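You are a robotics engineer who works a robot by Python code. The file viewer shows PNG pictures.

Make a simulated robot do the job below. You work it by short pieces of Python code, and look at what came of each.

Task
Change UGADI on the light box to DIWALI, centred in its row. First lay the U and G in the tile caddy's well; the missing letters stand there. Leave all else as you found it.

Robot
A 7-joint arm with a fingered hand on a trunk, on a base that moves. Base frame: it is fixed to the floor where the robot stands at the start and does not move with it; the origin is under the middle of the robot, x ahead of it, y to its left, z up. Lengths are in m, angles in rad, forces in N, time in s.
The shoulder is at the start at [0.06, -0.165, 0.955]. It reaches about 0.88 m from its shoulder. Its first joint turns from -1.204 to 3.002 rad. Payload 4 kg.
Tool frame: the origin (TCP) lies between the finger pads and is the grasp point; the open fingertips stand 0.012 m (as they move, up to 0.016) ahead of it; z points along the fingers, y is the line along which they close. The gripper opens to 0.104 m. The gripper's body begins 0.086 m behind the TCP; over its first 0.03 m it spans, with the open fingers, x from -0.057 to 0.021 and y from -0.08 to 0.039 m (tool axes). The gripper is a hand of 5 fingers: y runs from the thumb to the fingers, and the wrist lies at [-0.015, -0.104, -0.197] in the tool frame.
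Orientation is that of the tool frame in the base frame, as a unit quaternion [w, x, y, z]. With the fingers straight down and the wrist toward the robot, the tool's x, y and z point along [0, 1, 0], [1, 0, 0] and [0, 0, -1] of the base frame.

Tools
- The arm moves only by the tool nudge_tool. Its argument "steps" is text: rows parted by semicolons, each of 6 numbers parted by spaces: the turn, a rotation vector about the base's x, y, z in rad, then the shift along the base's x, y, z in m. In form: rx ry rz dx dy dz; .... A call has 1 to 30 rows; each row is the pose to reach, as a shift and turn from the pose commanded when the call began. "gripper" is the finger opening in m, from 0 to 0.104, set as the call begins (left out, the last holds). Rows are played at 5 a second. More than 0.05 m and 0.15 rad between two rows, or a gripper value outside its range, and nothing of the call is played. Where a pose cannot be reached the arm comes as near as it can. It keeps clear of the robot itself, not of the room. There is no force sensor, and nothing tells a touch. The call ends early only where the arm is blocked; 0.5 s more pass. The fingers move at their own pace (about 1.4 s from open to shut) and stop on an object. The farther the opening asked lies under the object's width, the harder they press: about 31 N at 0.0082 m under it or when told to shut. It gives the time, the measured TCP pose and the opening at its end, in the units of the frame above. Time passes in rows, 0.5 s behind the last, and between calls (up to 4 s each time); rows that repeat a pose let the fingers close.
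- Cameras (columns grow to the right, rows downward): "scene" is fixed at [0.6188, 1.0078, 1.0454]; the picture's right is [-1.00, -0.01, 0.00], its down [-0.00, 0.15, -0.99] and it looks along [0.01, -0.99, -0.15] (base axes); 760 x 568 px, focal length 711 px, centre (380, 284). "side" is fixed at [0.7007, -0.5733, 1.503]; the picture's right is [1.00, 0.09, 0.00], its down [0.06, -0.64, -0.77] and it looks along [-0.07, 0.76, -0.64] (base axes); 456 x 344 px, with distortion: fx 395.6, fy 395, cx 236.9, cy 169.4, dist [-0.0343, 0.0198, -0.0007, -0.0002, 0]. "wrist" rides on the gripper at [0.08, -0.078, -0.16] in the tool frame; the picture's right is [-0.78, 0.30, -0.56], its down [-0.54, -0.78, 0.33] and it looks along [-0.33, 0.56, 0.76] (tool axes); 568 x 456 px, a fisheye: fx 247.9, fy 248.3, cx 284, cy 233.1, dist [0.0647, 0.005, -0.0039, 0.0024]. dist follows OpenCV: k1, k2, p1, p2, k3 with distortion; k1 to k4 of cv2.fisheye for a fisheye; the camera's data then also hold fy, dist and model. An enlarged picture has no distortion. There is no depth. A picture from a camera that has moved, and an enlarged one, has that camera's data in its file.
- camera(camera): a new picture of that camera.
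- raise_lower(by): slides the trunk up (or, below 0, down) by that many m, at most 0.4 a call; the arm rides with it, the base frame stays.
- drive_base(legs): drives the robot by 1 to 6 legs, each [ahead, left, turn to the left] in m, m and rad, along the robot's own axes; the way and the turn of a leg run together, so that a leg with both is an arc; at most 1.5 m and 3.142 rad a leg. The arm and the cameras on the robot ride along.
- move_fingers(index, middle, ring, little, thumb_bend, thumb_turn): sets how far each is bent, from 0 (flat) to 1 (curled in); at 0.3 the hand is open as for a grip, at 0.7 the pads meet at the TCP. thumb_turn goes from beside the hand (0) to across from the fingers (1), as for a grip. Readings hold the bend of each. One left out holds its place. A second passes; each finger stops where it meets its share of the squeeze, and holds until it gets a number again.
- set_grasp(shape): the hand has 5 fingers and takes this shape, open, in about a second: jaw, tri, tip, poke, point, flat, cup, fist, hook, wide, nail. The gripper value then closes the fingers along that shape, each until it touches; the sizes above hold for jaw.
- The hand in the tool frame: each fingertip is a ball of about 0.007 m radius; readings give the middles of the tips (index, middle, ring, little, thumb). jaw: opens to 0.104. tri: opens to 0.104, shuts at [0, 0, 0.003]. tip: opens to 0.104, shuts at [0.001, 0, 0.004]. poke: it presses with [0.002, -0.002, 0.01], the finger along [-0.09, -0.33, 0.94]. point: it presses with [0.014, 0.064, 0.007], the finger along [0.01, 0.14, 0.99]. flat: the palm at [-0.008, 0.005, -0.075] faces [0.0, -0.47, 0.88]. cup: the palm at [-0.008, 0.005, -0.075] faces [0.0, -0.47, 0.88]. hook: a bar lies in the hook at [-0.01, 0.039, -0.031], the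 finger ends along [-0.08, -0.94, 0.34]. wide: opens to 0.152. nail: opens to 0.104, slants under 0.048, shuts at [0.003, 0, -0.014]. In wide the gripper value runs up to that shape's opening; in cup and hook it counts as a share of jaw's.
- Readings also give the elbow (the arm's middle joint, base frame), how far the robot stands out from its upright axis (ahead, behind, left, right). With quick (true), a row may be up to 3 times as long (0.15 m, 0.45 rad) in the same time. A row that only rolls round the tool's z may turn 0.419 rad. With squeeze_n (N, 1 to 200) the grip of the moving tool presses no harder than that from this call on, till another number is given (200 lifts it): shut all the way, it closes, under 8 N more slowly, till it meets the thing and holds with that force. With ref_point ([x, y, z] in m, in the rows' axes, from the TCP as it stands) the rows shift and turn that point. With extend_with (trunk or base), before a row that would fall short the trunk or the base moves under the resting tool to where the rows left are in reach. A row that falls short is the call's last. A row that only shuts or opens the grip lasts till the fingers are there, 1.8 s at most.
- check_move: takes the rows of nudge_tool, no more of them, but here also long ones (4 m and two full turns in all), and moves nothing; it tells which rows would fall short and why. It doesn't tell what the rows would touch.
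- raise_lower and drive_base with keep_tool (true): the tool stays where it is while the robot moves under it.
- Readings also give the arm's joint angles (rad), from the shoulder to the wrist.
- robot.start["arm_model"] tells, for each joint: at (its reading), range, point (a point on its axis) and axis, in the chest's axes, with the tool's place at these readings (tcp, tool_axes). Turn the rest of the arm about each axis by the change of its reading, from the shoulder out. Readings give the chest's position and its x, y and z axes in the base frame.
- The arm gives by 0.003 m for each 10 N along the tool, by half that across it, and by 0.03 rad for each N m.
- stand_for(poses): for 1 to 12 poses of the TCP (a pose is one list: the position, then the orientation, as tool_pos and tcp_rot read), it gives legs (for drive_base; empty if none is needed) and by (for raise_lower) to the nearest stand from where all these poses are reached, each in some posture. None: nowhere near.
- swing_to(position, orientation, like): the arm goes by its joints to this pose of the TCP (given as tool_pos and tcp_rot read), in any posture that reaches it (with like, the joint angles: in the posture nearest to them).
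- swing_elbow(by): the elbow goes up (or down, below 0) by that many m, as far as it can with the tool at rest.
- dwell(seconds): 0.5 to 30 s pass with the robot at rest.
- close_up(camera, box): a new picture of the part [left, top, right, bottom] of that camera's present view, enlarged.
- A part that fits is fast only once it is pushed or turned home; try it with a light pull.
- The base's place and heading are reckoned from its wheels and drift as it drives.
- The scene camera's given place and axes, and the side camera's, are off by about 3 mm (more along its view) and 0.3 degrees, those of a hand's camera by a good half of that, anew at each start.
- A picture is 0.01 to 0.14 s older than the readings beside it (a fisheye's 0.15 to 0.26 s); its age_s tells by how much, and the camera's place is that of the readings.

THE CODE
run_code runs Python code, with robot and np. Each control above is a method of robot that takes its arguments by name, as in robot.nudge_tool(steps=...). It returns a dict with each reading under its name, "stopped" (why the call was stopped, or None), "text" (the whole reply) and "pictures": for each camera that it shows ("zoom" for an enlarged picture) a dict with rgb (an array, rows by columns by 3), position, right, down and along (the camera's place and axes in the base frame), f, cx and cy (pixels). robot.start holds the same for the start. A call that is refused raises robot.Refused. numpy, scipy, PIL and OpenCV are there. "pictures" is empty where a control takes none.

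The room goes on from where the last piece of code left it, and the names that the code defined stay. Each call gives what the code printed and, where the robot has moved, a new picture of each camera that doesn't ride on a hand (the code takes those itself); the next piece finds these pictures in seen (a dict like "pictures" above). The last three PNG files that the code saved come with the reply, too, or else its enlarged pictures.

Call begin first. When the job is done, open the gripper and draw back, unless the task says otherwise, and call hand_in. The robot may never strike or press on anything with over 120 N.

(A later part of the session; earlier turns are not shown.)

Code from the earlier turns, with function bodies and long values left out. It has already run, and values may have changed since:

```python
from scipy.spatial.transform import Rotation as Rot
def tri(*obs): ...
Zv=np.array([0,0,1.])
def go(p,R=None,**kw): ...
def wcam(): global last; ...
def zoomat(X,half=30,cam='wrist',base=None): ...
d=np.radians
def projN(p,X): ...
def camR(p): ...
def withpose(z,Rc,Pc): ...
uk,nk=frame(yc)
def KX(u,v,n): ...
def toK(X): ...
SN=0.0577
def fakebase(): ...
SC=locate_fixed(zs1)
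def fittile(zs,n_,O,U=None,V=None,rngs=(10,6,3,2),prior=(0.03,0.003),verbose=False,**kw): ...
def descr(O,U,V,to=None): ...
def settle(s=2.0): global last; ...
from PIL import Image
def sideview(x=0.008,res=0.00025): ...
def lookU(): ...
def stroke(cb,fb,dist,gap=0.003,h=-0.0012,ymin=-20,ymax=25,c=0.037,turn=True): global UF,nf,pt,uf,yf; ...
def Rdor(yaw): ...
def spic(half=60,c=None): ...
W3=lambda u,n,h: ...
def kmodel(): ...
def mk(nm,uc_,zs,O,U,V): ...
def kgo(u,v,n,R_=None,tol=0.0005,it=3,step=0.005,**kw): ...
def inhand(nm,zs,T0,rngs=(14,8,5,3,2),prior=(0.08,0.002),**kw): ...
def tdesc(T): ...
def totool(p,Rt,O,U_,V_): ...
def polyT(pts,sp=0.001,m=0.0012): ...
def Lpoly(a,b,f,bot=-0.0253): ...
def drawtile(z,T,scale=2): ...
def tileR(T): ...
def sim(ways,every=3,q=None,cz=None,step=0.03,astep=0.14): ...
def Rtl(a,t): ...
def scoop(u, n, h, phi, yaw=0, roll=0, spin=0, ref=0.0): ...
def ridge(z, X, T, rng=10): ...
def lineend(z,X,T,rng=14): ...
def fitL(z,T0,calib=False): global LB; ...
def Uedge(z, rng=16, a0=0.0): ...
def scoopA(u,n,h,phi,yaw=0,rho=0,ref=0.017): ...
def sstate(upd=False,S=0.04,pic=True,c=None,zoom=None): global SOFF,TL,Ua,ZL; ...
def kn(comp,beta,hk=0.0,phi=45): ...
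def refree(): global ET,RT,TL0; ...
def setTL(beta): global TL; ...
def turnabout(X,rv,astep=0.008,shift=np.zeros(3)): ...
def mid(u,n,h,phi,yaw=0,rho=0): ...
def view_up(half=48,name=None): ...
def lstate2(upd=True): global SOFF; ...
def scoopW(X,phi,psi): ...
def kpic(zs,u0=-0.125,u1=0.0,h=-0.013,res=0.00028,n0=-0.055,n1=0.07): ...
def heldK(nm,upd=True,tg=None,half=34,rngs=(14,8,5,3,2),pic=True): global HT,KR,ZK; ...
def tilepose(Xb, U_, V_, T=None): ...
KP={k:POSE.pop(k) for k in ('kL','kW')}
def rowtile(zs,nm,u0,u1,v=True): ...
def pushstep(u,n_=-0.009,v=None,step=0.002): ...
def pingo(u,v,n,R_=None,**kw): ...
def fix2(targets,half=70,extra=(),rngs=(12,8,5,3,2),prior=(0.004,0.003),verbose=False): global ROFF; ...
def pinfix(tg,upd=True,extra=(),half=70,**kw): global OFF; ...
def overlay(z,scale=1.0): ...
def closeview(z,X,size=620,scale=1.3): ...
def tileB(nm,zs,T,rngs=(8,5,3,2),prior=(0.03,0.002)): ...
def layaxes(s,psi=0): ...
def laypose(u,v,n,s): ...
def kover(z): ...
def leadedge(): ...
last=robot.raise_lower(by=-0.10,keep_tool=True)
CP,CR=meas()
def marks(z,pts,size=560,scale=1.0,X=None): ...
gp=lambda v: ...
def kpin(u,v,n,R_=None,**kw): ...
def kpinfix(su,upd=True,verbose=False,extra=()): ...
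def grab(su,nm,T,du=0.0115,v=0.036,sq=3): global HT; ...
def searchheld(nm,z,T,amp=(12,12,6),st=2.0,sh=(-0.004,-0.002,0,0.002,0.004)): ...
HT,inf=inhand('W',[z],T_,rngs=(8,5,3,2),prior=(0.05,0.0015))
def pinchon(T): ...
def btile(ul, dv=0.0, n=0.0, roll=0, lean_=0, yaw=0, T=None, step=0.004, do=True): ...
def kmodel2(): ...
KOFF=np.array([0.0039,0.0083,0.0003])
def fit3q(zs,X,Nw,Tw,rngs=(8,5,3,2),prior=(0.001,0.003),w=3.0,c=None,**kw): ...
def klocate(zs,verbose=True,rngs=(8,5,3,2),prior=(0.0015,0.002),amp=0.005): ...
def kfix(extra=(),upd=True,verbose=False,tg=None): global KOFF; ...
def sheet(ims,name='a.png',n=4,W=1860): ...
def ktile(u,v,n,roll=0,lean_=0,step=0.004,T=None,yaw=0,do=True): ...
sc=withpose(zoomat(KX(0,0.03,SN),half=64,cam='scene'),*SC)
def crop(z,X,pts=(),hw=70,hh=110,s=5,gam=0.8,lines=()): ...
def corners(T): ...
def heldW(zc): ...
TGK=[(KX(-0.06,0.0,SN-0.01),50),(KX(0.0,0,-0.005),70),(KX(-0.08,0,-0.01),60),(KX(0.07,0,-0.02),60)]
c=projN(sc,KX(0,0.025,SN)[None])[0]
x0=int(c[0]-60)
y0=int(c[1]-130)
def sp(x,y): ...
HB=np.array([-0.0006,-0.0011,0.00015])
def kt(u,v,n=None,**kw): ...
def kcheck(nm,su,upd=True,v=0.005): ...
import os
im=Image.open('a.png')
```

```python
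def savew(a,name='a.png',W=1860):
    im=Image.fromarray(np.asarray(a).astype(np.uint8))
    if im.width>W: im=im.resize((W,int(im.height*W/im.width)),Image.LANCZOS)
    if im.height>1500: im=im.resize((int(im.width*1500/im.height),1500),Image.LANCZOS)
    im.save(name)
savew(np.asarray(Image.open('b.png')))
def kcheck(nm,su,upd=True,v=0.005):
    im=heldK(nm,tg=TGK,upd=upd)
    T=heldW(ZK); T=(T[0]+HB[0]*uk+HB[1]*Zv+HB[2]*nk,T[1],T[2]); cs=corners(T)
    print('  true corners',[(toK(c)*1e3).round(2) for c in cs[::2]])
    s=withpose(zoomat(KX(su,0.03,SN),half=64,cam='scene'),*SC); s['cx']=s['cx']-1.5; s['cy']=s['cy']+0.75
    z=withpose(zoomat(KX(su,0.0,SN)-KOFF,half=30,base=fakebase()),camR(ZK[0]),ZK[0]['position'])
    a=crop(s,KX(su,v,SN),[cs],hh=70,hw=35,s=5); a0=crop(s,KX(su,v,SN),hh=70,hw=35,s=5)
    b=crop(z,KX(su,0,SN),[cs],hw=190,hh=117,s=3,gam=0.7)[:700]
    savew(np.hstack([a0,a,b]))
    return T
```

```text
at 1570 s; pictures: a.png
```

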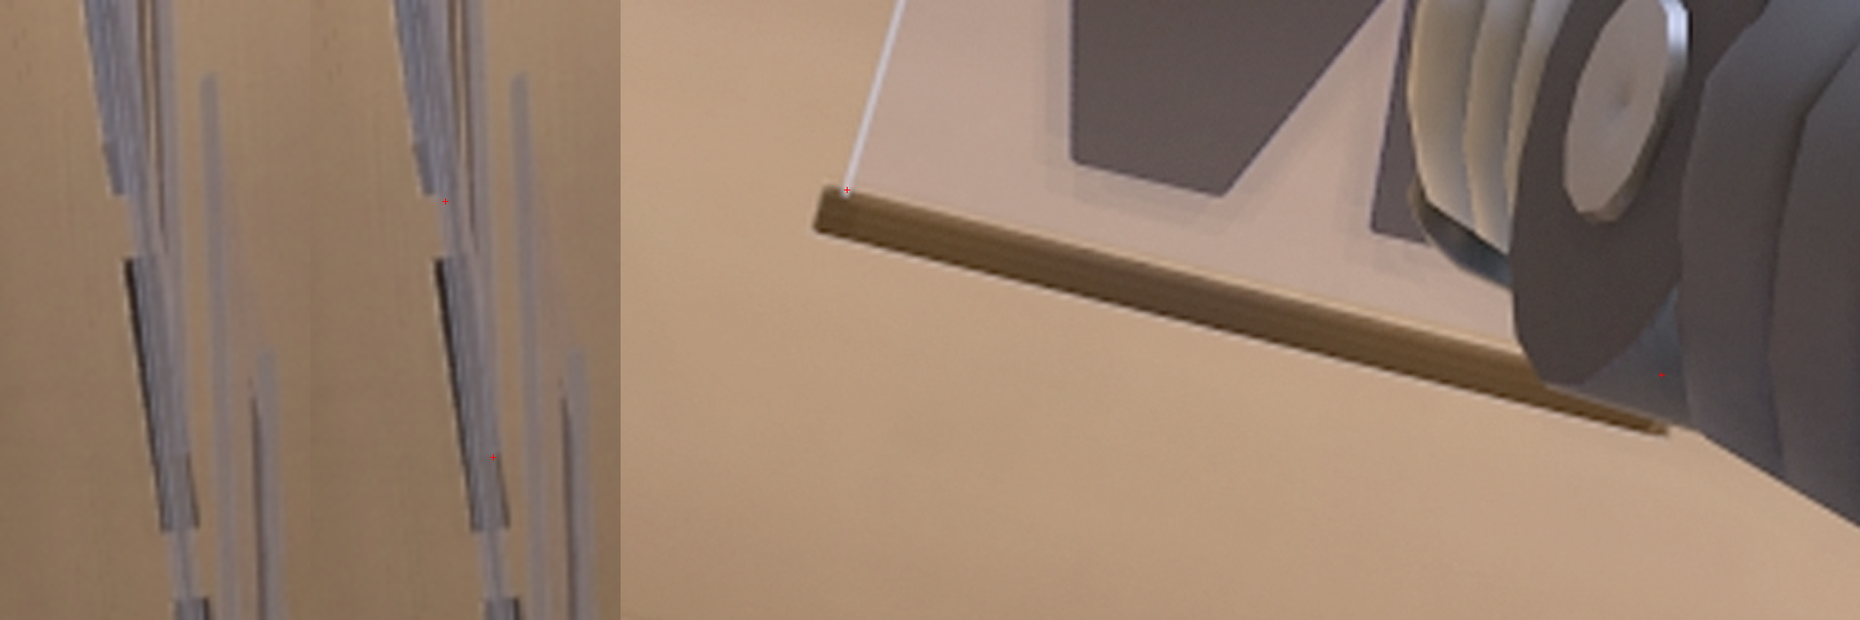

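```python
def kmove(du,dv,dn,step=0.001,s=1.2): go(CP+du*uk+dv*Zv+dn*nk,step=step,quiet=True); settle(s)
kmove(0,-0.0029,0.0001); T=kcheck('W',0)
```

```text
tool K [10.48 52.07 56.53] rot [-3.1  7.4 -1.1] n 192 209 0.27 KOFF [3.3 7.  0.4]
  tile c [ 0.84 35.36 57.25] roll 0.30 yaw 0.89 lean 0.01 corners [array([-15.99,   2.27,  56.98]), array([18.01,  2.45, 57.5 ])] 137 160 0.27 | in hand [ 2.9 -1.6 19. ]
  true corners [array([-16.59,   1.17,  57.13]), array([17.41,  1.35, 57.65])]
at 1572 s; pictures: scene, side, a.png
```

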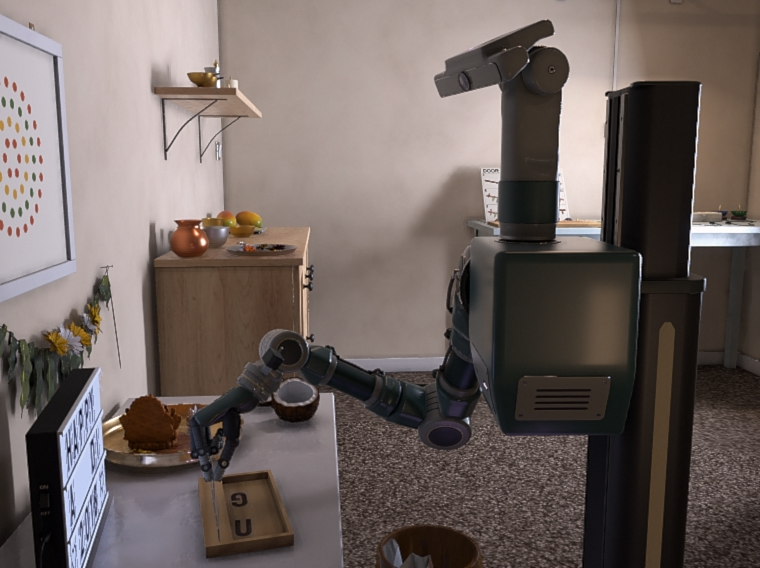

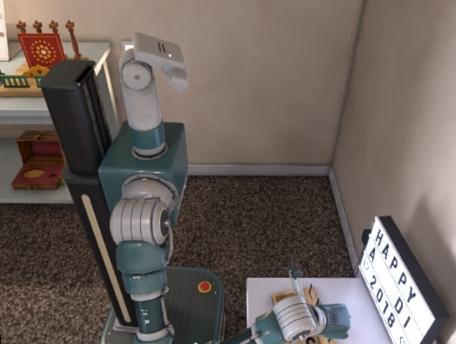

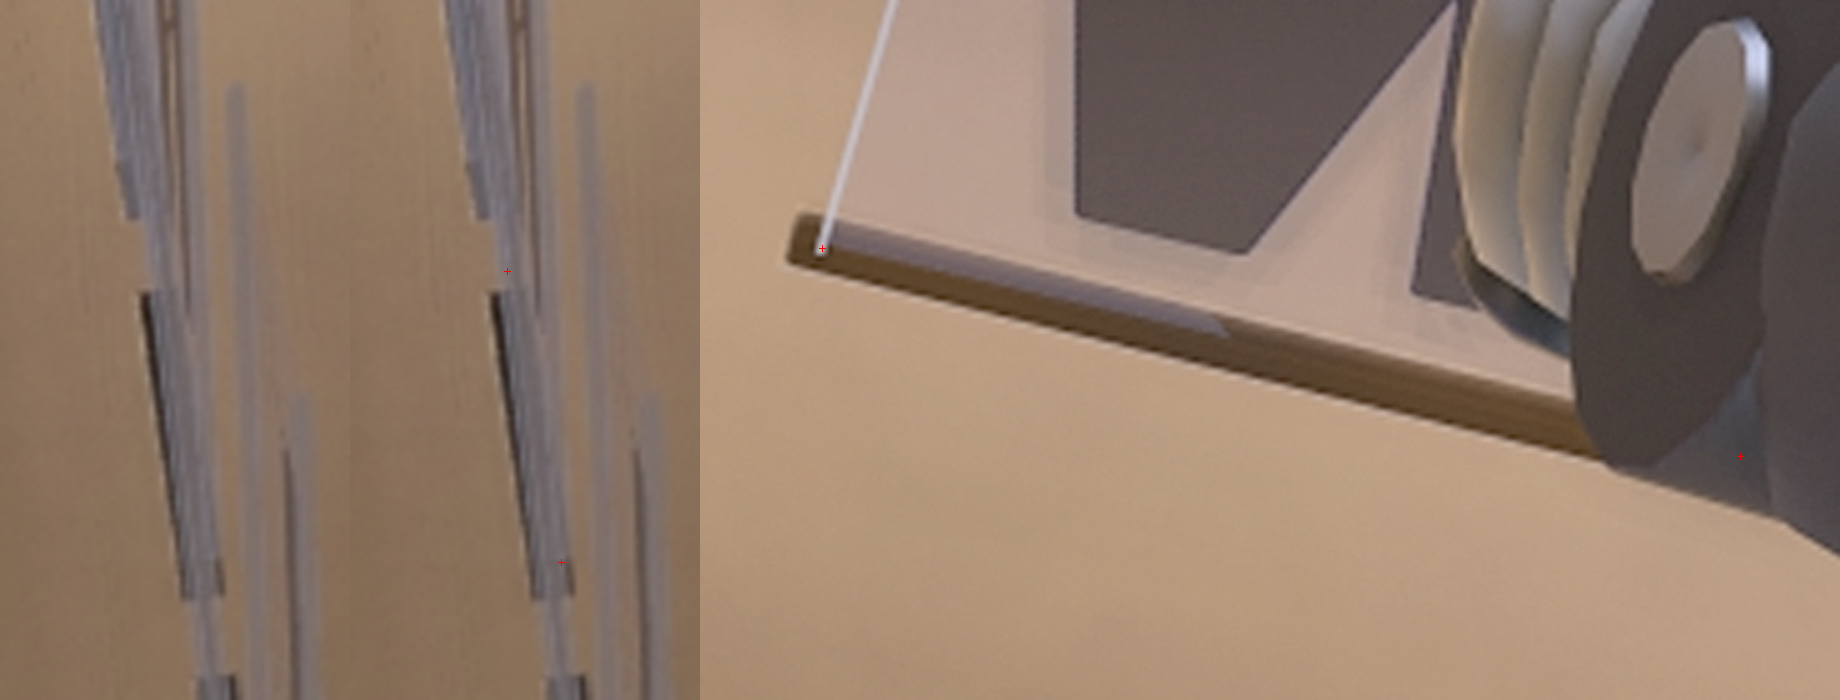

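```python
kmove(-0.0002,-0.0006,0.0005); T=kcheck('W',0)
c=[toK(x) for x in corners(T)[::2]]
if all(abs(x[2]-SN)<0.0005 for x in c):
    kmove(0,-0.002,0); T=kcheck('W',0)
```

```text
tool K [10.34 51.37 57.27] rot [-2.7  5.  -1.2] n 200 210 0.23 KOFF [3.5 7.  0.3]
  tile c [ 0.7  34.65 58.03] roll 0.31 yaw 0.89 lean -0.11 corners [array([-16.12,   1.56,  57.83]), array([17.87,  1.74, 58.35])] 137 160 0.27 | in hand [ 2.9 -1.6 19. ]
  true corners [array([-16.72,   0.46,  57.98]), array([17.27,  0.64, 58.5 ])]
at 1574 s; pictures: scene, side, a.png
```

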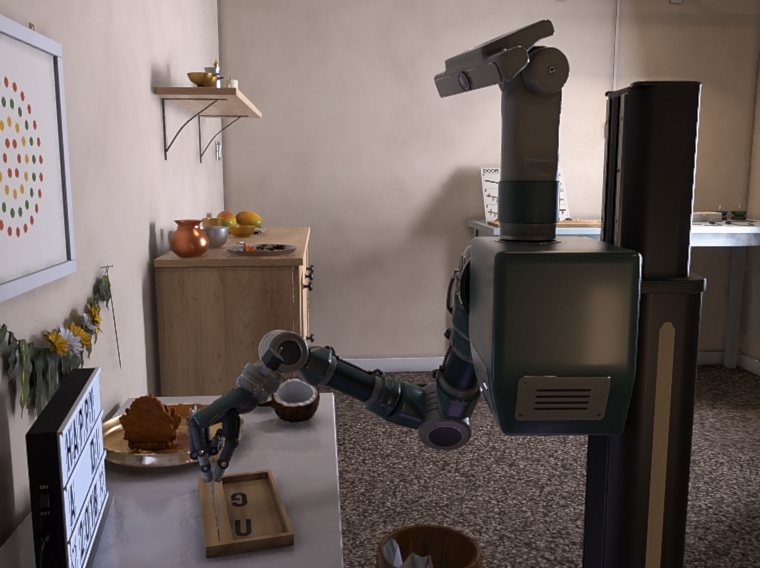

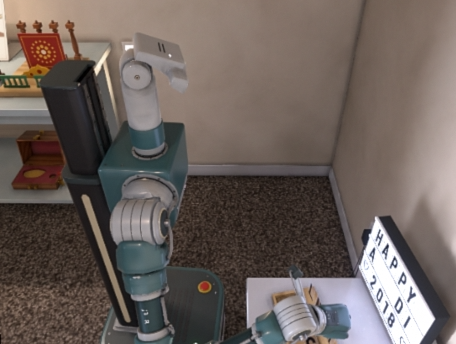

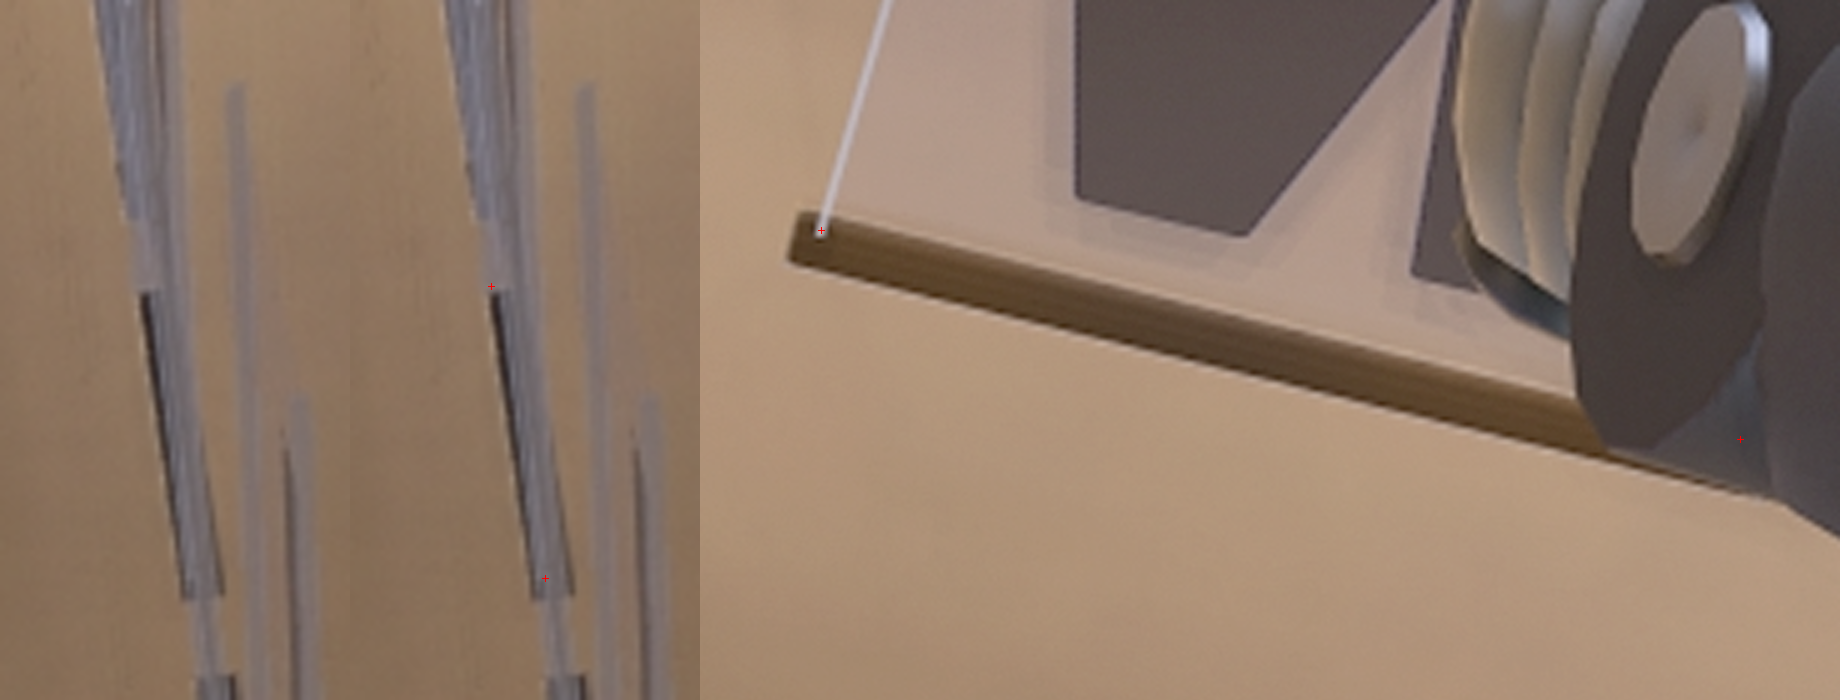

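```python
def kturn(T,du=0,dv=0,dn=0,yaw=0,lean_=0,roll=0,s=1.2,ax=None,piv=None,step=0.001):
    u_,n_=ax or (uk,nk)
    Rm=Rot.from_rotvec(d(yaw)*Zv).as_matrix()@Rot.from_rotvec(-d(lean_)*u_).as_matrix()@Rot.from_rotvec(-d(roll)*n_).as_matrix()
    X=CP+CR@(HT[0]-0.033*HT[2] if piv is None else piv)
    go(X+Rm@(CP-X)+du*u_+dv*Zv+dn*n_,Rm@CR,step=step,astep=0.01,quiet=True); settle(s)
kturn(T,dn=-0.0004,yaw=-0.7); T=kcheck('W',0)
c=[toK(x) for x in corners(T)[::2]]
if all(abs(x[2]-SN)<0.00045 for x in c):
    kmove(0,-0.002,0); T=kcheck('W',0)
```

```text
tool K [10.88 50.47 56.65] rot [-1.5  8.   2.2] n 171 207 0.17 KOFF [ 3.6  6.5 -0.6]
  tile c [ 1.21 33.78 57.45] roll 0.19 yaw 0.39 lean 0.05 corners [array([-15.68,   0.72,  57.3 ]), array([18.32,  0.83, 57.53])] 134 158 0.25 | in hand [ 2.9 -1.6 19. ]
  true corners [array([-16.28,  -0.38,  57.45]), array([17.72, -0.27, 57.68])]
tool K [10.89 48.77 55.79] rot [-1.1  7.6  2.4] n 164 200 0.16 KOFF [ 2.8  6.2 -0.3]
  tile c [ 1.19 32.16 56.72] roll 0.07 yaw 0.14 lean -0.50 corners [array([-15.77,  -0.86,  56.97]), array([18.23, -0.81, 57.05])] 137 161 0.23 | in hand [ 3.  -1.5 19. ]
  true corners [array([-16.37,  -1.96,  57.12]), array([17.63, -1.91, 57.2 ])]
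at 1578 s; pictures: scene, side, a.png
```

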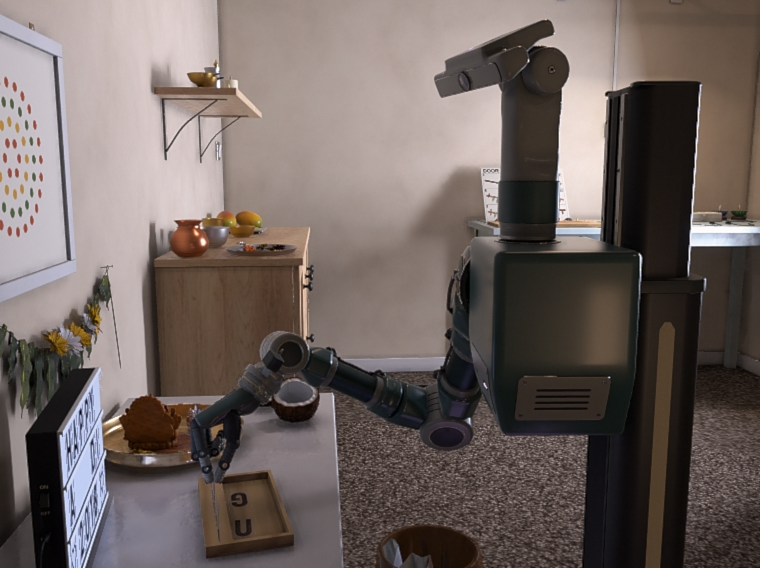

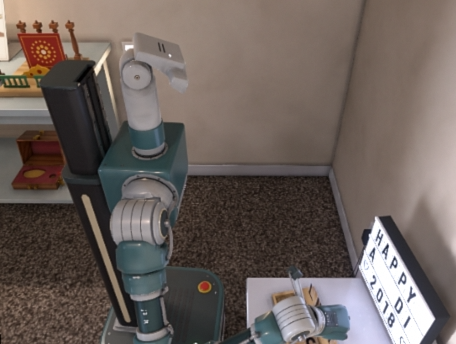

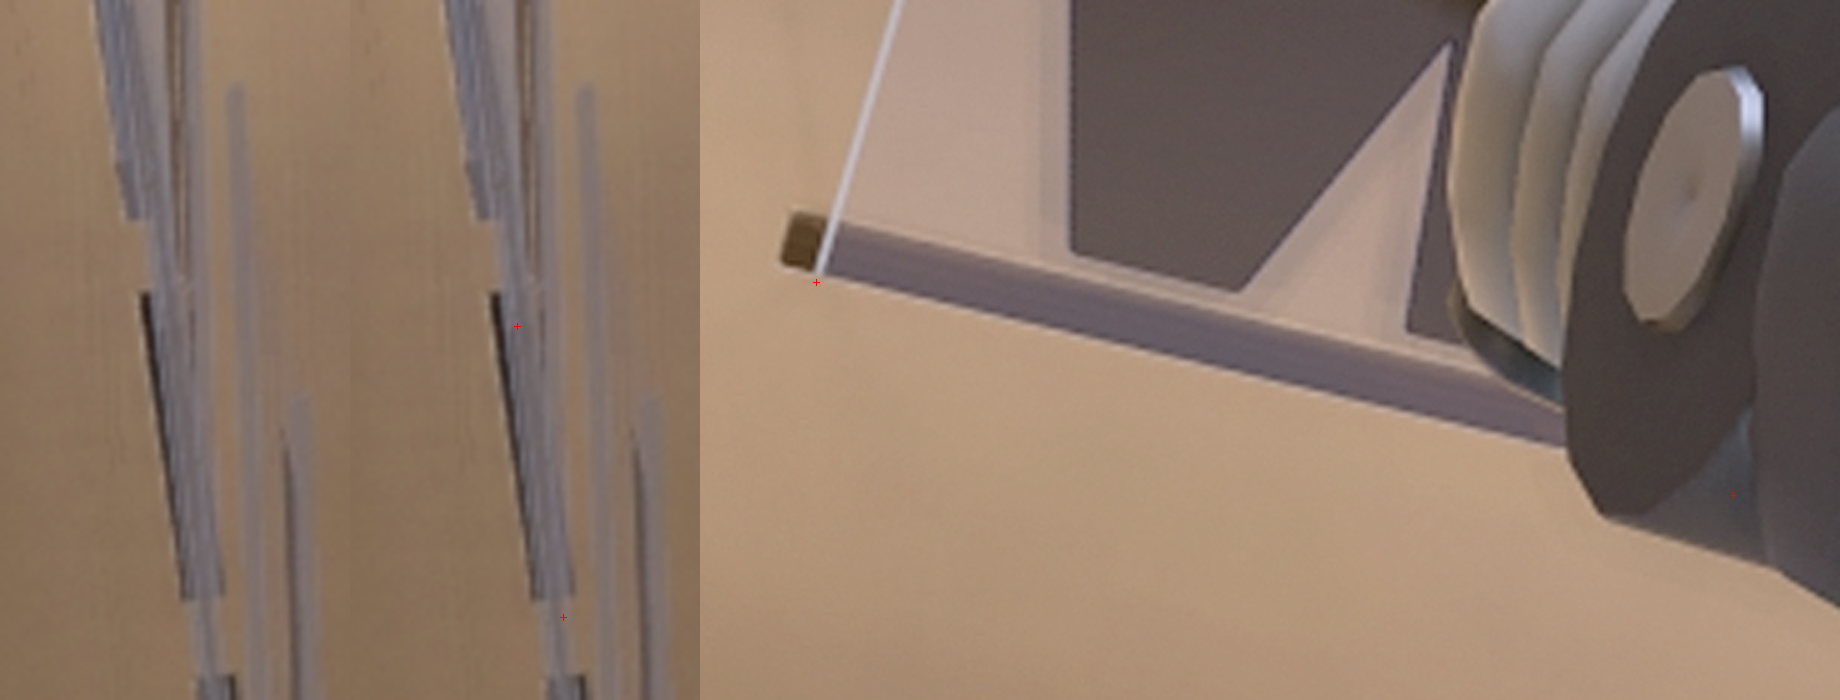

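```python
kmove(-0.0003,-0.005,0.0012); T=kcheck('W',0)
kmove(0,-0.005,0.0003); T=kcheck('W',0); pinchon(HT)
sheet([drawtile(ZK[0],HT,1),wcam()['rgb']],'b.png')
```

```text
tool K [ 9.59 44.78 57.98] rot [-1.9  8.3  2.3] n 165 180 0.12 KOFF [3.4 7.5 0.7]
  tile c [ 0.06 28.3  58.41] roll 0.77 yaw 0.09 lean 1.38 corners [array([-16.49,  -4.92,  57.59]), array([17.5 , -4.46, 57.64])] 137 162 0.27 | in hand [ 2.8 -1.9 18.7]
  true corners [array([-17.09,  -6.02,  57.74]), array([16.9 , -5.56, 57.79])]
tool K [ 9.68 40.03 57.71] rot [-2.2  8.9  2.3] n 163 168 0.12 KOFF [2.9 7.2 1. ]
  tile c [ 0.1  23.78 58.06] roll 0.52 yaw 0.24 lean 1.21 corners [array([-16.59,  -9.37,  57.29]), array([17.41, -9.06, 57.43])] 138 162 0.22 | in hand [ 2.9 -2.  18.5]
  true corners [array([-17.19, -10.47,  57.44]), array([ 16.81, -10.16,  57.58])]
  contacts on tile [array([ 7.3, 14.1,  5. ]), array([ 6.9, 12.3, -8.2])]
at 1583 s; pictures: scene, side, a.png, b.png
```

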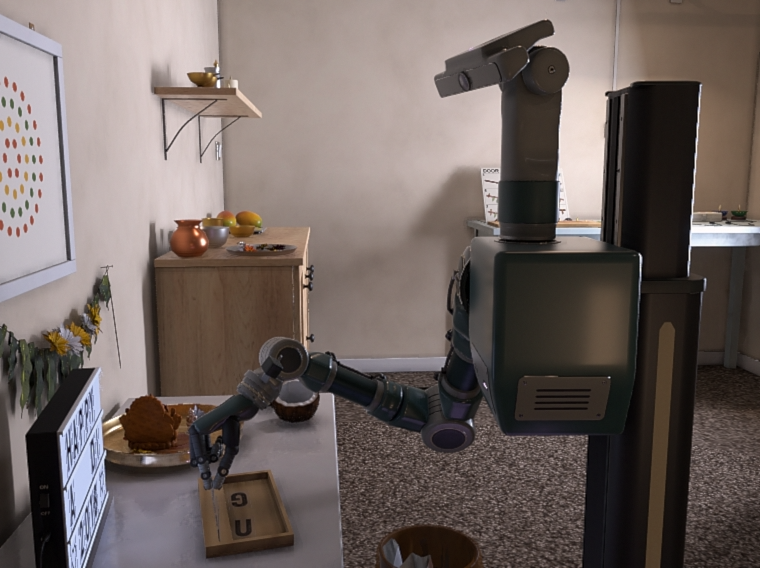

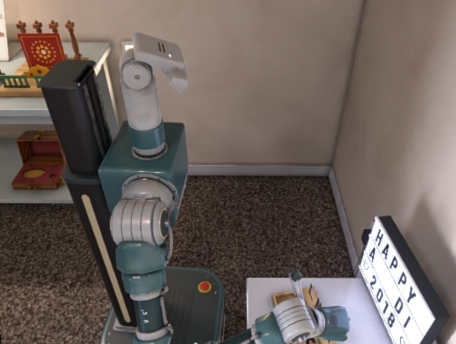

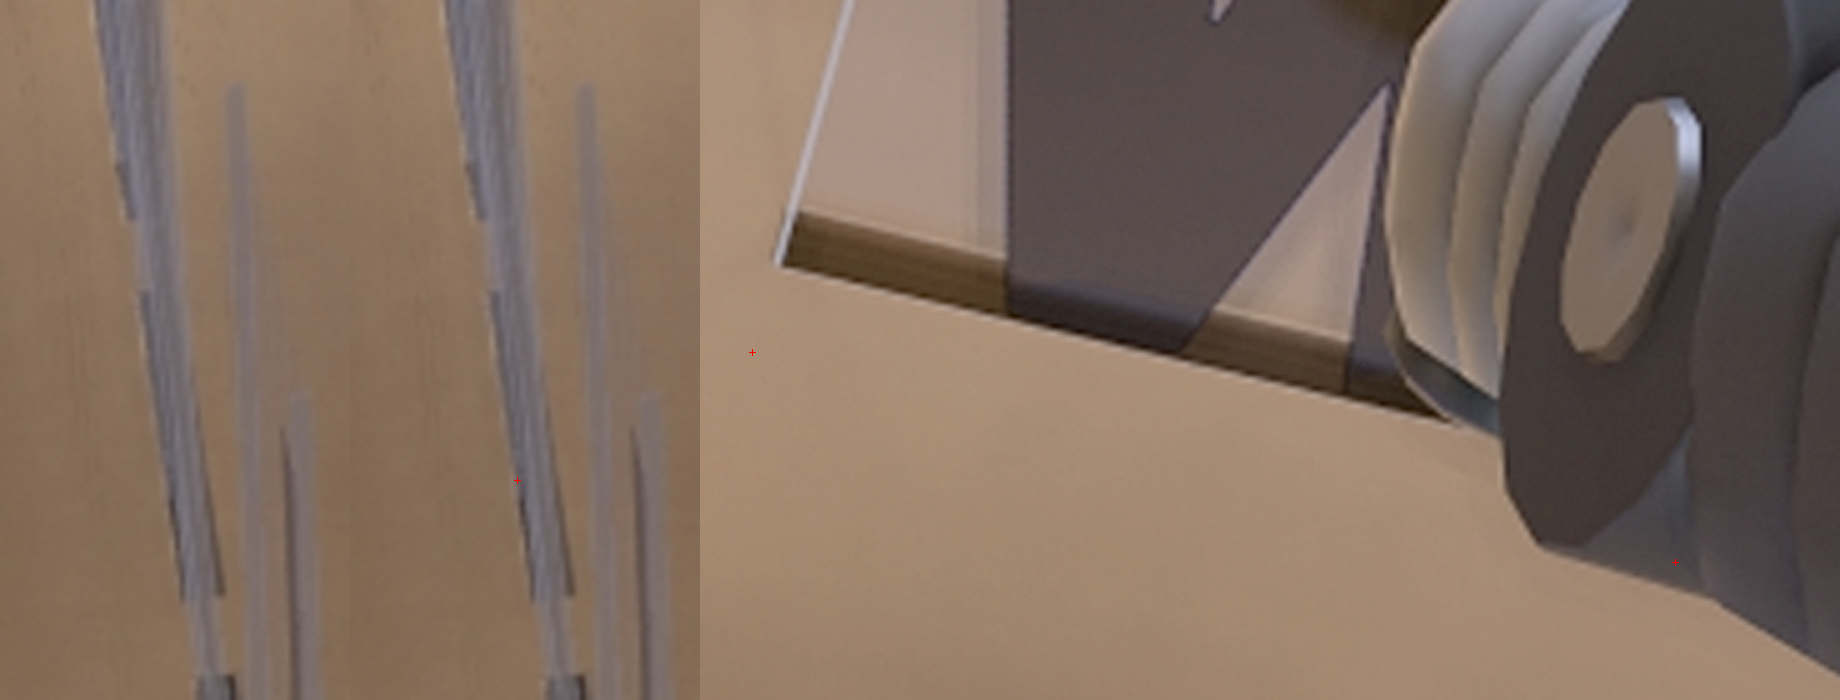

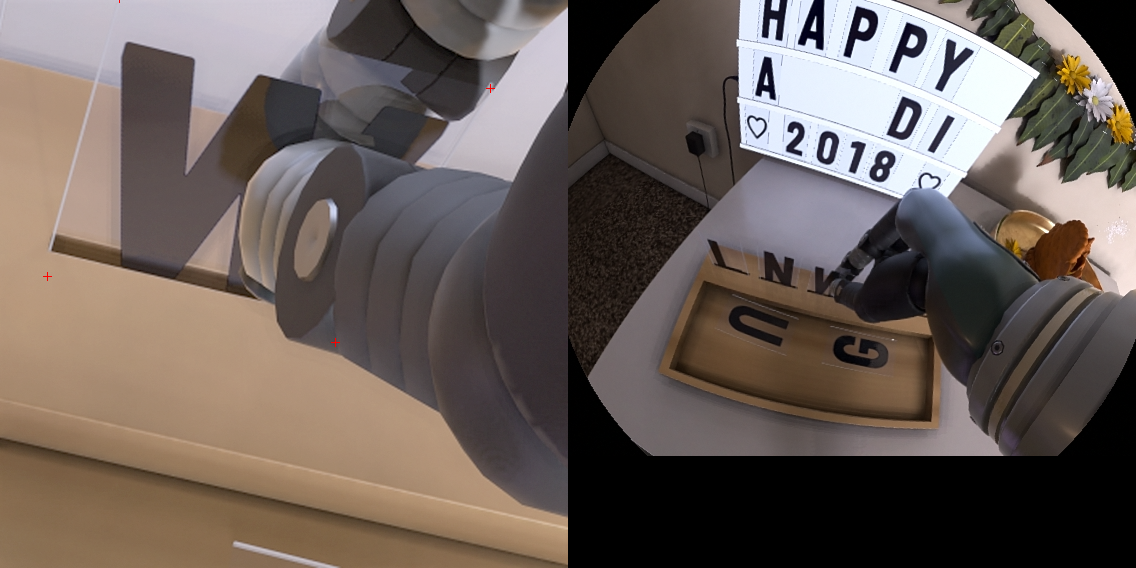

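```python
kmove(0.0007,-0.002,0.0005)
go(CP,gripper=0.012,hold=5,quiet=True); settle(1.5)
print(last['fingertips'][0],last['fingertips'][4],last['finger_gap'])
kmove(0.0055,0.0,0.0004,step=0.002,s=1.5)
p,Rt,zc=kfix(extra=[(KX(0,0.025,SN),34)],tg=TGK)
f=np.array(last['fingertips']); print('tips',[(toK(p+Rt@f[i])*1e3).round(1) for i in (0,4)])
O,U_,V_,inf=fittile(zc[:1],'W',*KP['kW'],rngs=(14,8,5,3,2),mincon=12,ratio=0.85); print(descr(O,U_,V_,toK),inf['n'],inf['of'])
s=withpose(zoomat(KX(0,0.03,SN),half=64,cam='scene'),*SC)
sheet([closeview(zc[0],KX(0.005,0.025,SN)),crop(s,KX(0,0.03,SN),hw=100,hh=100,s=3)])
```

```text
[0.0009, 0.013, 0.0035] [-0.0005, -0.0139, 0.0031] 0.011
tool K [14.1  38.21 58.34] rot [-3.8  8.   2.5] n 170 176 0.14 KOFF [2.1 8.8 1.2]
tips [array([13.9, 36.1, 71.7]), array([11.4, 34.3, 44.9])]
c [-0.14 21.54 58.58] roll 0.49 yaw 0.01 lean 2.51 187 208
at 1591 s; pictures: scene, side, a.png
```

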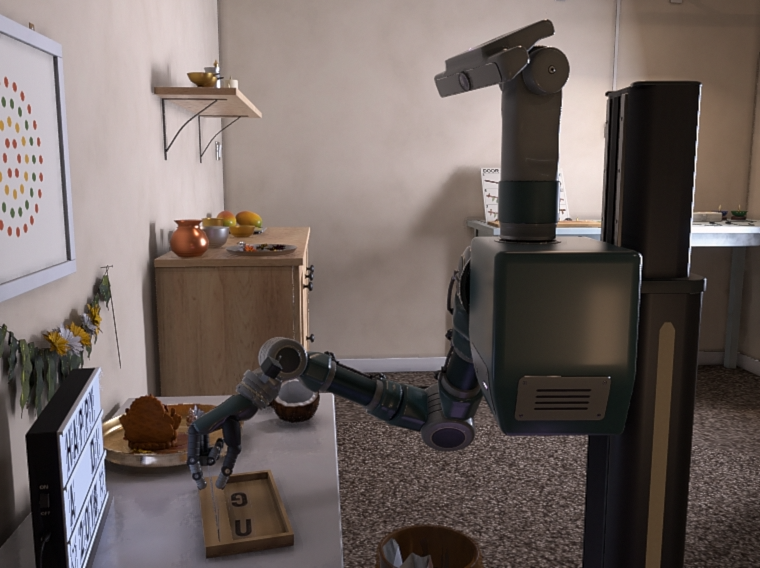

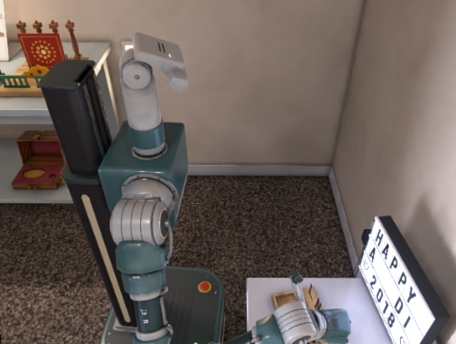

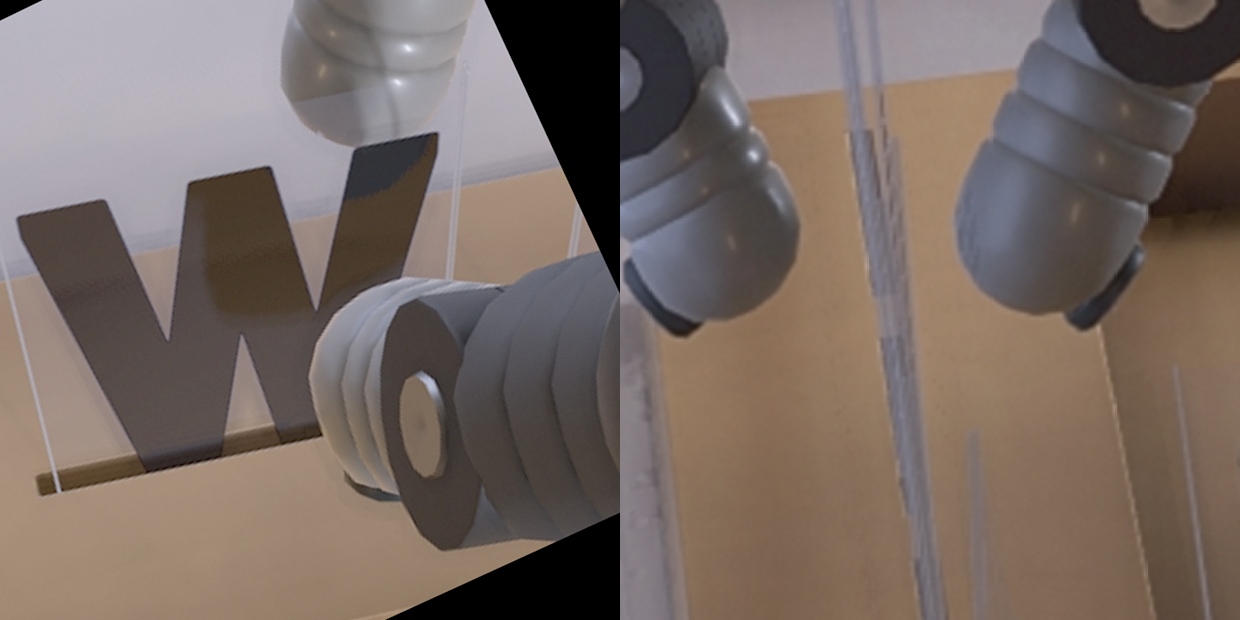

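```python
kmove(0.0015,0,0.0,s=1.5)
go(CP,gripper=0.008,hold=3,quiet=True,squeeze_n=3); settle(1)
go(CP,gripper=0.0,hold=6,quiet=True,squeeze_n=3); settle(1.5); print(last['finger_gap'],last['fingertips'][0],last['fingertips'][4])
p,Rt,zc=kfix(extra=[(KX(0,0.025,SN),34)],tg=TGK)
HT=totool(p,Rt,O,U_,V_); T=kcheck('W',0); pinchon(HT); print(tdesc(HT))
s=withpose(zoomat(KX(0,0.03,SN),half=64,cam='scene'),*SC)
sheet([closeview(ZK[0],KX(0.005,0.025,SN)),crop(s,KX(0,0.03,SN),hw=100,hh=100,s=3)],'b.png')
```

```text
0.0 [0.0014, 0.0043, 0.0041] [0.0003, -0.0068, 0.0023]
tool K [17.61 38.19 58.04] rot [-1.6  9.2  2.3] n 159 196 0.16 KOFF [2.4 6.8 1.2]
tool K [17.91 38.33 58.03] rot [-2.7  8.8  2.3] n 174 186 0.16 KOFF [2.5 6.5 1.3]
  tile c [ 1.6  21.82 58.55] roll 0.57 yaw 0.07 lean 2.72 corners [array([-15.08, -11.31,  56.96]), array([ 18.92, -10.97,  57.  ])] 162 184 0.27 | in hand [ 9.1 -2.8 21.2]
  true corners [array([-15.68, -12.41,  57.11]), array([ 18.32, -12.07,  57.15])]
  contacts on tile [array([14.3, 13.5,  3.7]), array([14.4, 13.6, -7.6])]
O [ 9.09 -2.84 21.17]  U [-0.92   0.148 -0.363] V [ 0.38   0.104 -0.919]
at 1599 s; pictures: scene, side, a.png, b.png
```

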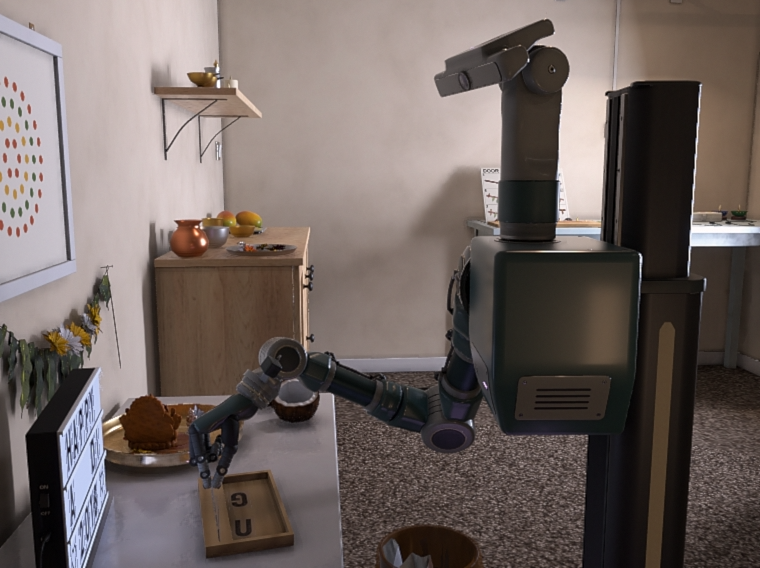

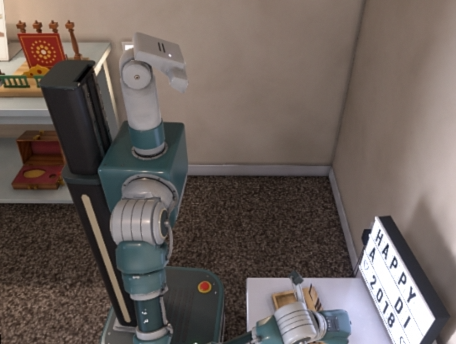

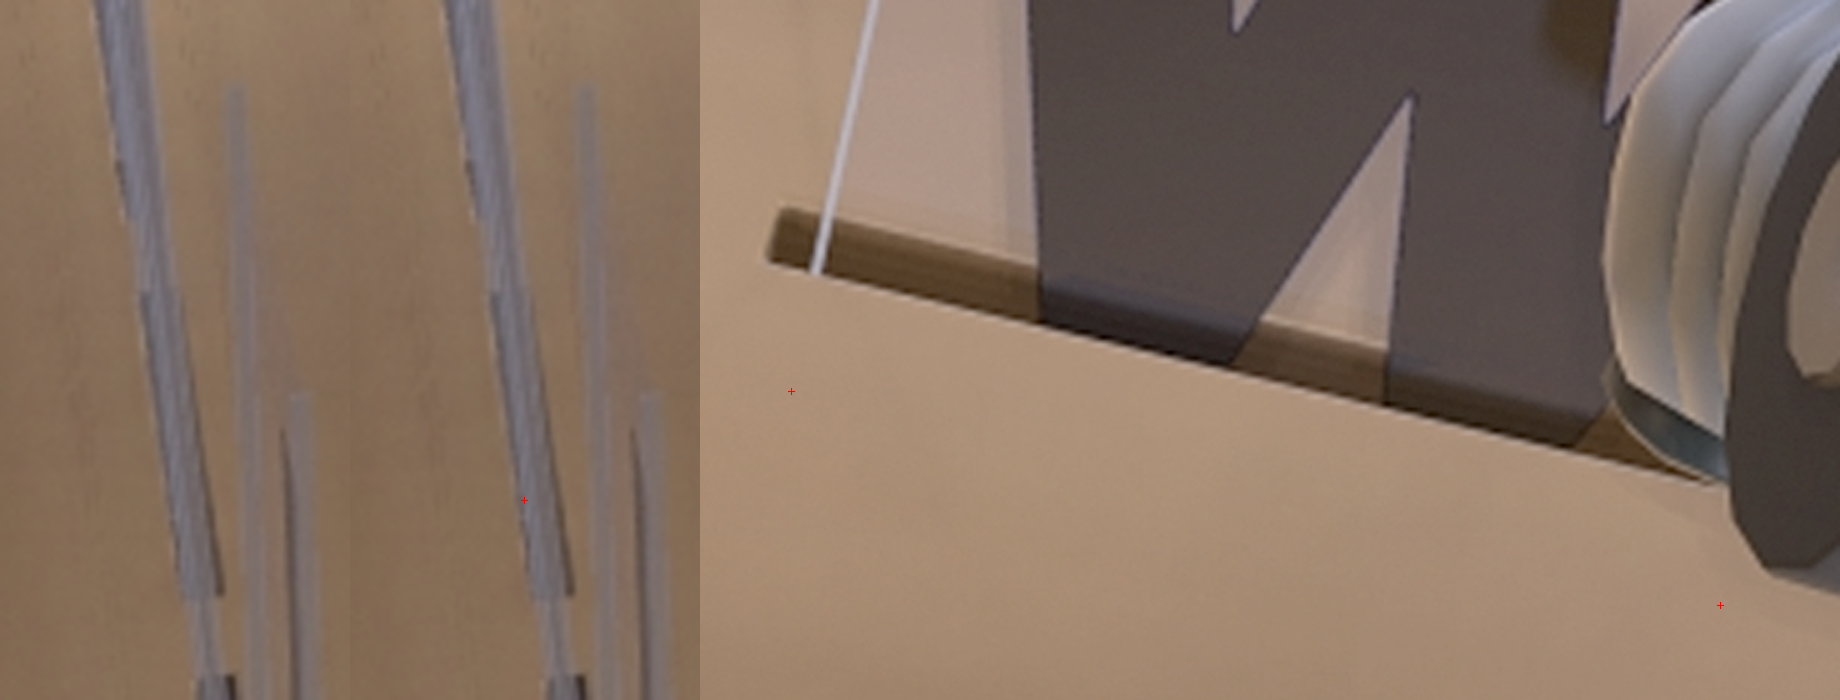

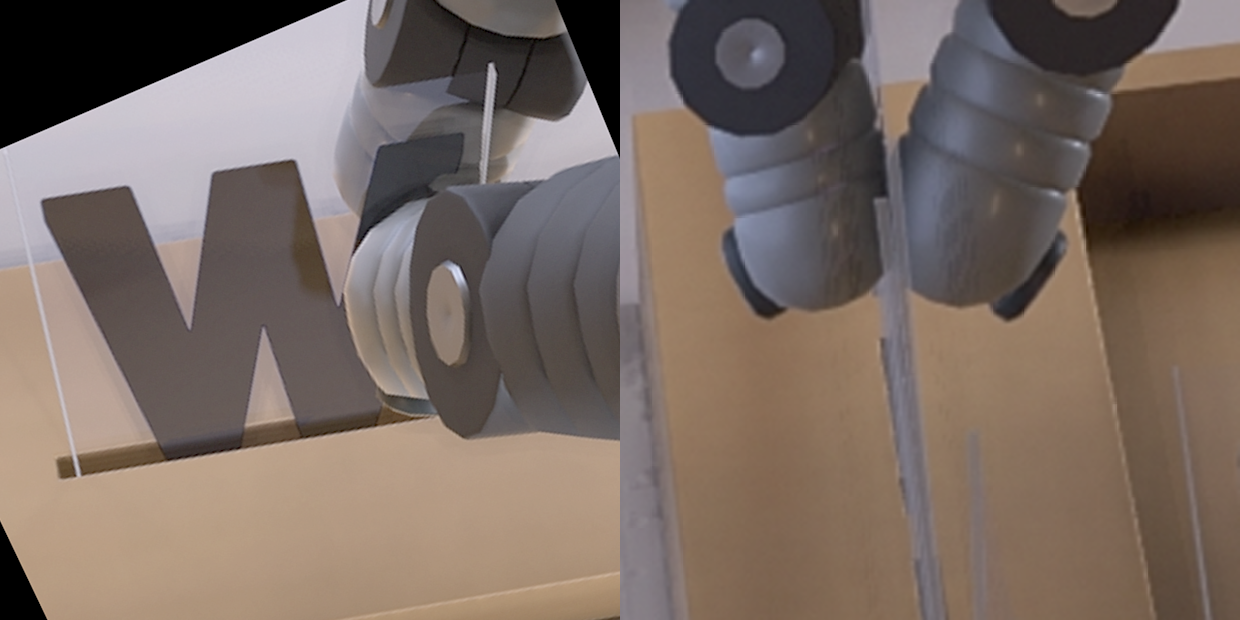

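```python
go(CP,gripper=0.010,hold=5,quiet=True); settle(1.0)
def ktool(tu,tv=None,tn=None,tol=0.0004,it=5,su=0):
    for k in range(it):
        p,Rt,zc=kfix(tg=TGK); x=toK(p); e=np.array([tu-x[0],0 if tv is None else tv-x[1],0 if tn is None else tn-x[2]])
        if abs(e[0])<tol and abs(e[1])<3*tol and abs(e[2])<2*tol: break
        kmove(*(0.7*e),s=1.5)
    return p,Rt,zc
p,Rt,zc=ktool(0.0157,0.038,0.0582)
```

```text
tool K [17.66 38.43 58.01] rot [-3.9  7.9  2.2] n 144 175 0.2 KOFF [2.4 6.8 1.4]
tool K [16.64 38.16 58.71] rot [-5.   7.6  2.6] n 155 162 0.15 KOFF [3.1 6.6 1.4]
tool K [15.81 38.   58.08] rot [-4.5  7.9  2.5] n 144 176 0.16 KOFF [2.7 6.7 1.4]
at 1606 s; pictures: scene, side, 2115_zoom.png, 2116_zoom.png, 2117_zoom.png
```

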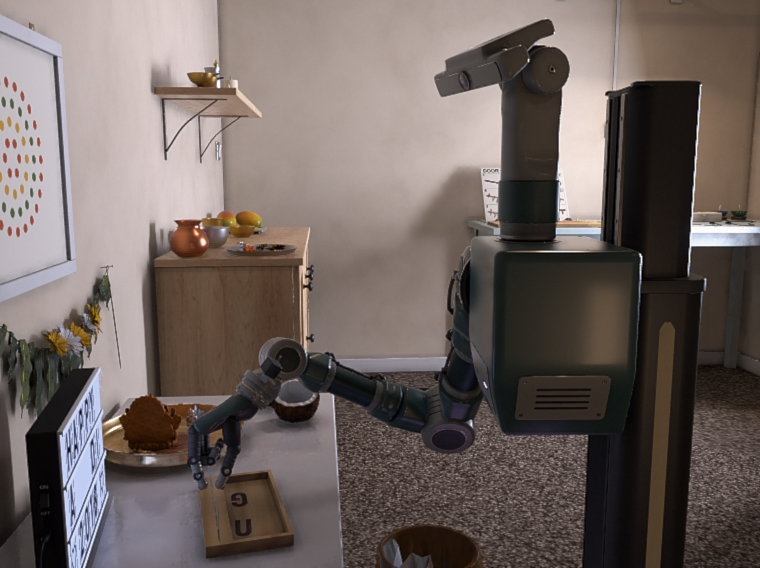

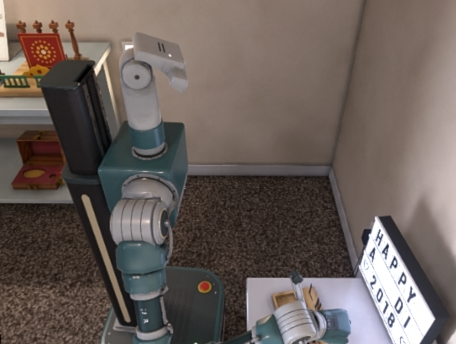

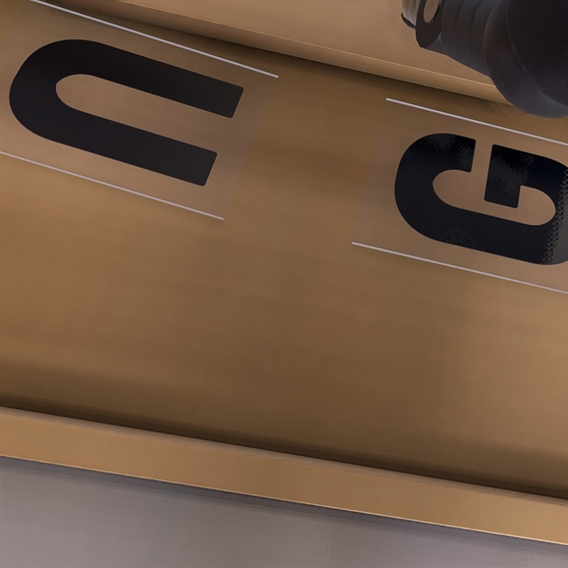

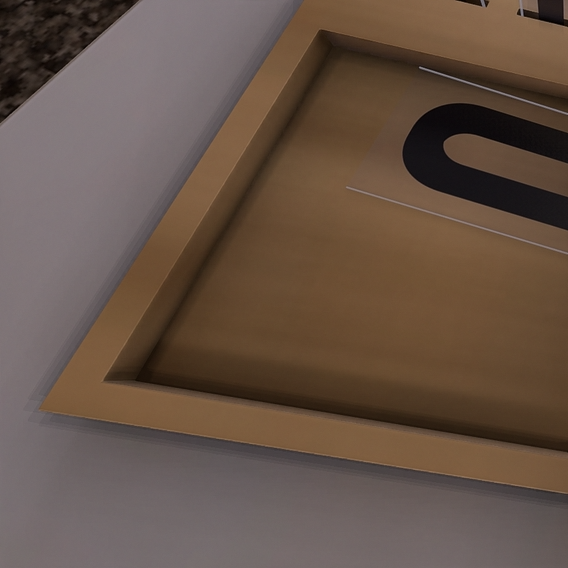

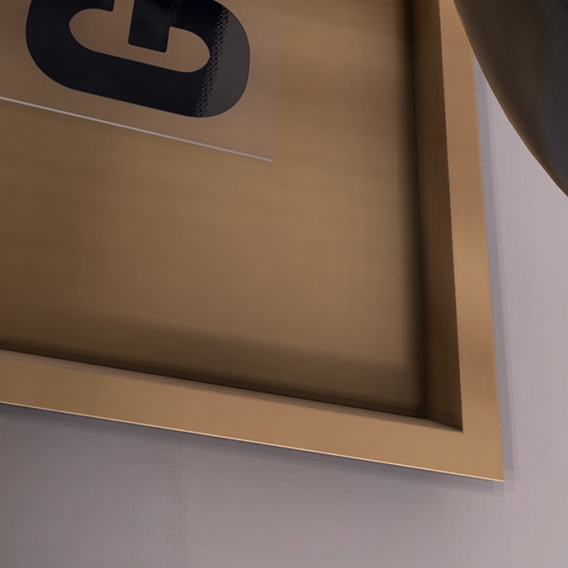

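```python
go(CP,gripper=0.006,hold=3,quiet=True,squeeze_n=3); settle(1)
go(CP,gripper=0.0,hold=6,quiet=True,squeeze_n=3); settle(1.5); print(last['finger_gap'],last['fingertips'][0],last['fingertips'][4])
RGRAB=CR.copy()
HT=(HT[0]+0.002*HT[1],HT[1],HT[2]); T=kcheck('W',0); pinchon(HT)
f=np.array(last['fingertips']); cu=((f[0]+f[4])/2-HT[0])@HT[1]; print('contact u',cu)
ims=[drawtile(ZK[0],HT,1)]
if 0.0105<cu<0.0135:
    kmove(-0.0005,0.008,-0.0005,step=0.002); ims.append(heldK('W',tg=TGK)); pinchon(HT)
    kmove(0,0.012,0,step=0.002); ims.append(heldK('W',tg=TGK)); pinchon(HT)
    settle(3); ims.append(heldK('W',tg=TGK)); pinchon(HT); print(tdesc(HT))
sheet(ims)
```

```text
0.0 [0.0019, 0.0052, 0.005] [0.0003, -0.0064, 0.0032]
tool K [15.95 37.65 58.08] rot [-2.5  9.4  2.5] n 172 187 0.16 KOFF [2.8 6.5 1. ]
  tile c [ 1.47 21.7  58.6 ] roll 0.58 yaw 0.05 lean 2.76 corners [array([-15.19, -11.43,  56.99]), array([ 18.81, -11.09,  57.02])] 150 179 0.23 | in hand [ 7.6 -2.5 20. ]
  true corners [array([-15.79, -12.53,  57.14]), array([ 18.21, -12.19,  57.17])]
  contacts on tile [array([11.8, 12.4,  4.8]), array([12.3, 12.3, -7.1])]
contact u 0.012041603546474405
tool K [15.57 44.16 57.81] rot [-2.1  8.5  2.5] n 178 191 0.13 KOFF [ 3.   6.5 -0.5]
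  tile c [ 1.08 28.13 58.59] roll 0.87 yaw 0.12 lean 1.91 corners [array([-15.41,  -5.11,  57.46]), array([18.58, -4.59, 57.53])] 154 182 0.26 | in hand [ 7.6 -2.3 20.1]
  contacts on tile [array([11.9, 12.4,  4.7]), array([12.3, 12.4, -7.2])]
tool K [16.55 56.48 57.79] rot [-2.7  7.6  2.5] n 215 250 0.2 KOFF [ 3.3  5.5 -0.1]
  tile c [ 1.74 40.73 59.08] roll 0.34 yaw -0.87 lean 0.80 corners [array([-15.07,   7.64,  58.88]), array([18.92,  7.84, 58.36])] 151 181 0.26 | in hand [ 8.1 -1.8 20. ]
  contacts on tile [array([12. , 12.1,  4.6]), array([12.1, 12.8, -8.6])]
tool K [16.38 56.44 57.8 ] rot [-2.4  8.5  2.1] n 218 257 0.19 KOFF [ 3.3  5.7 -0.2]
  tile c [ 1.53 40.35 59.28] roll 0.30 yaw -0.90 lean 0.83 corners [array([-15.3 ,   7.27,  59.07]), array([18.7 ,  7.45, 58.53])] 150 179 0.25 | in hand [ 8.  -1.7 20.4]
  contacts on tile [array([12.1, 12.4,  4.4]), array([12.1, 13.2, -8.8])]
O [ 7.99 -1.66 20.37]  U [-0.923  0.131 -0.361] V [ 0.372  0.073 -0.925]
at 1619 s; pictures: scene, side, a.png
```

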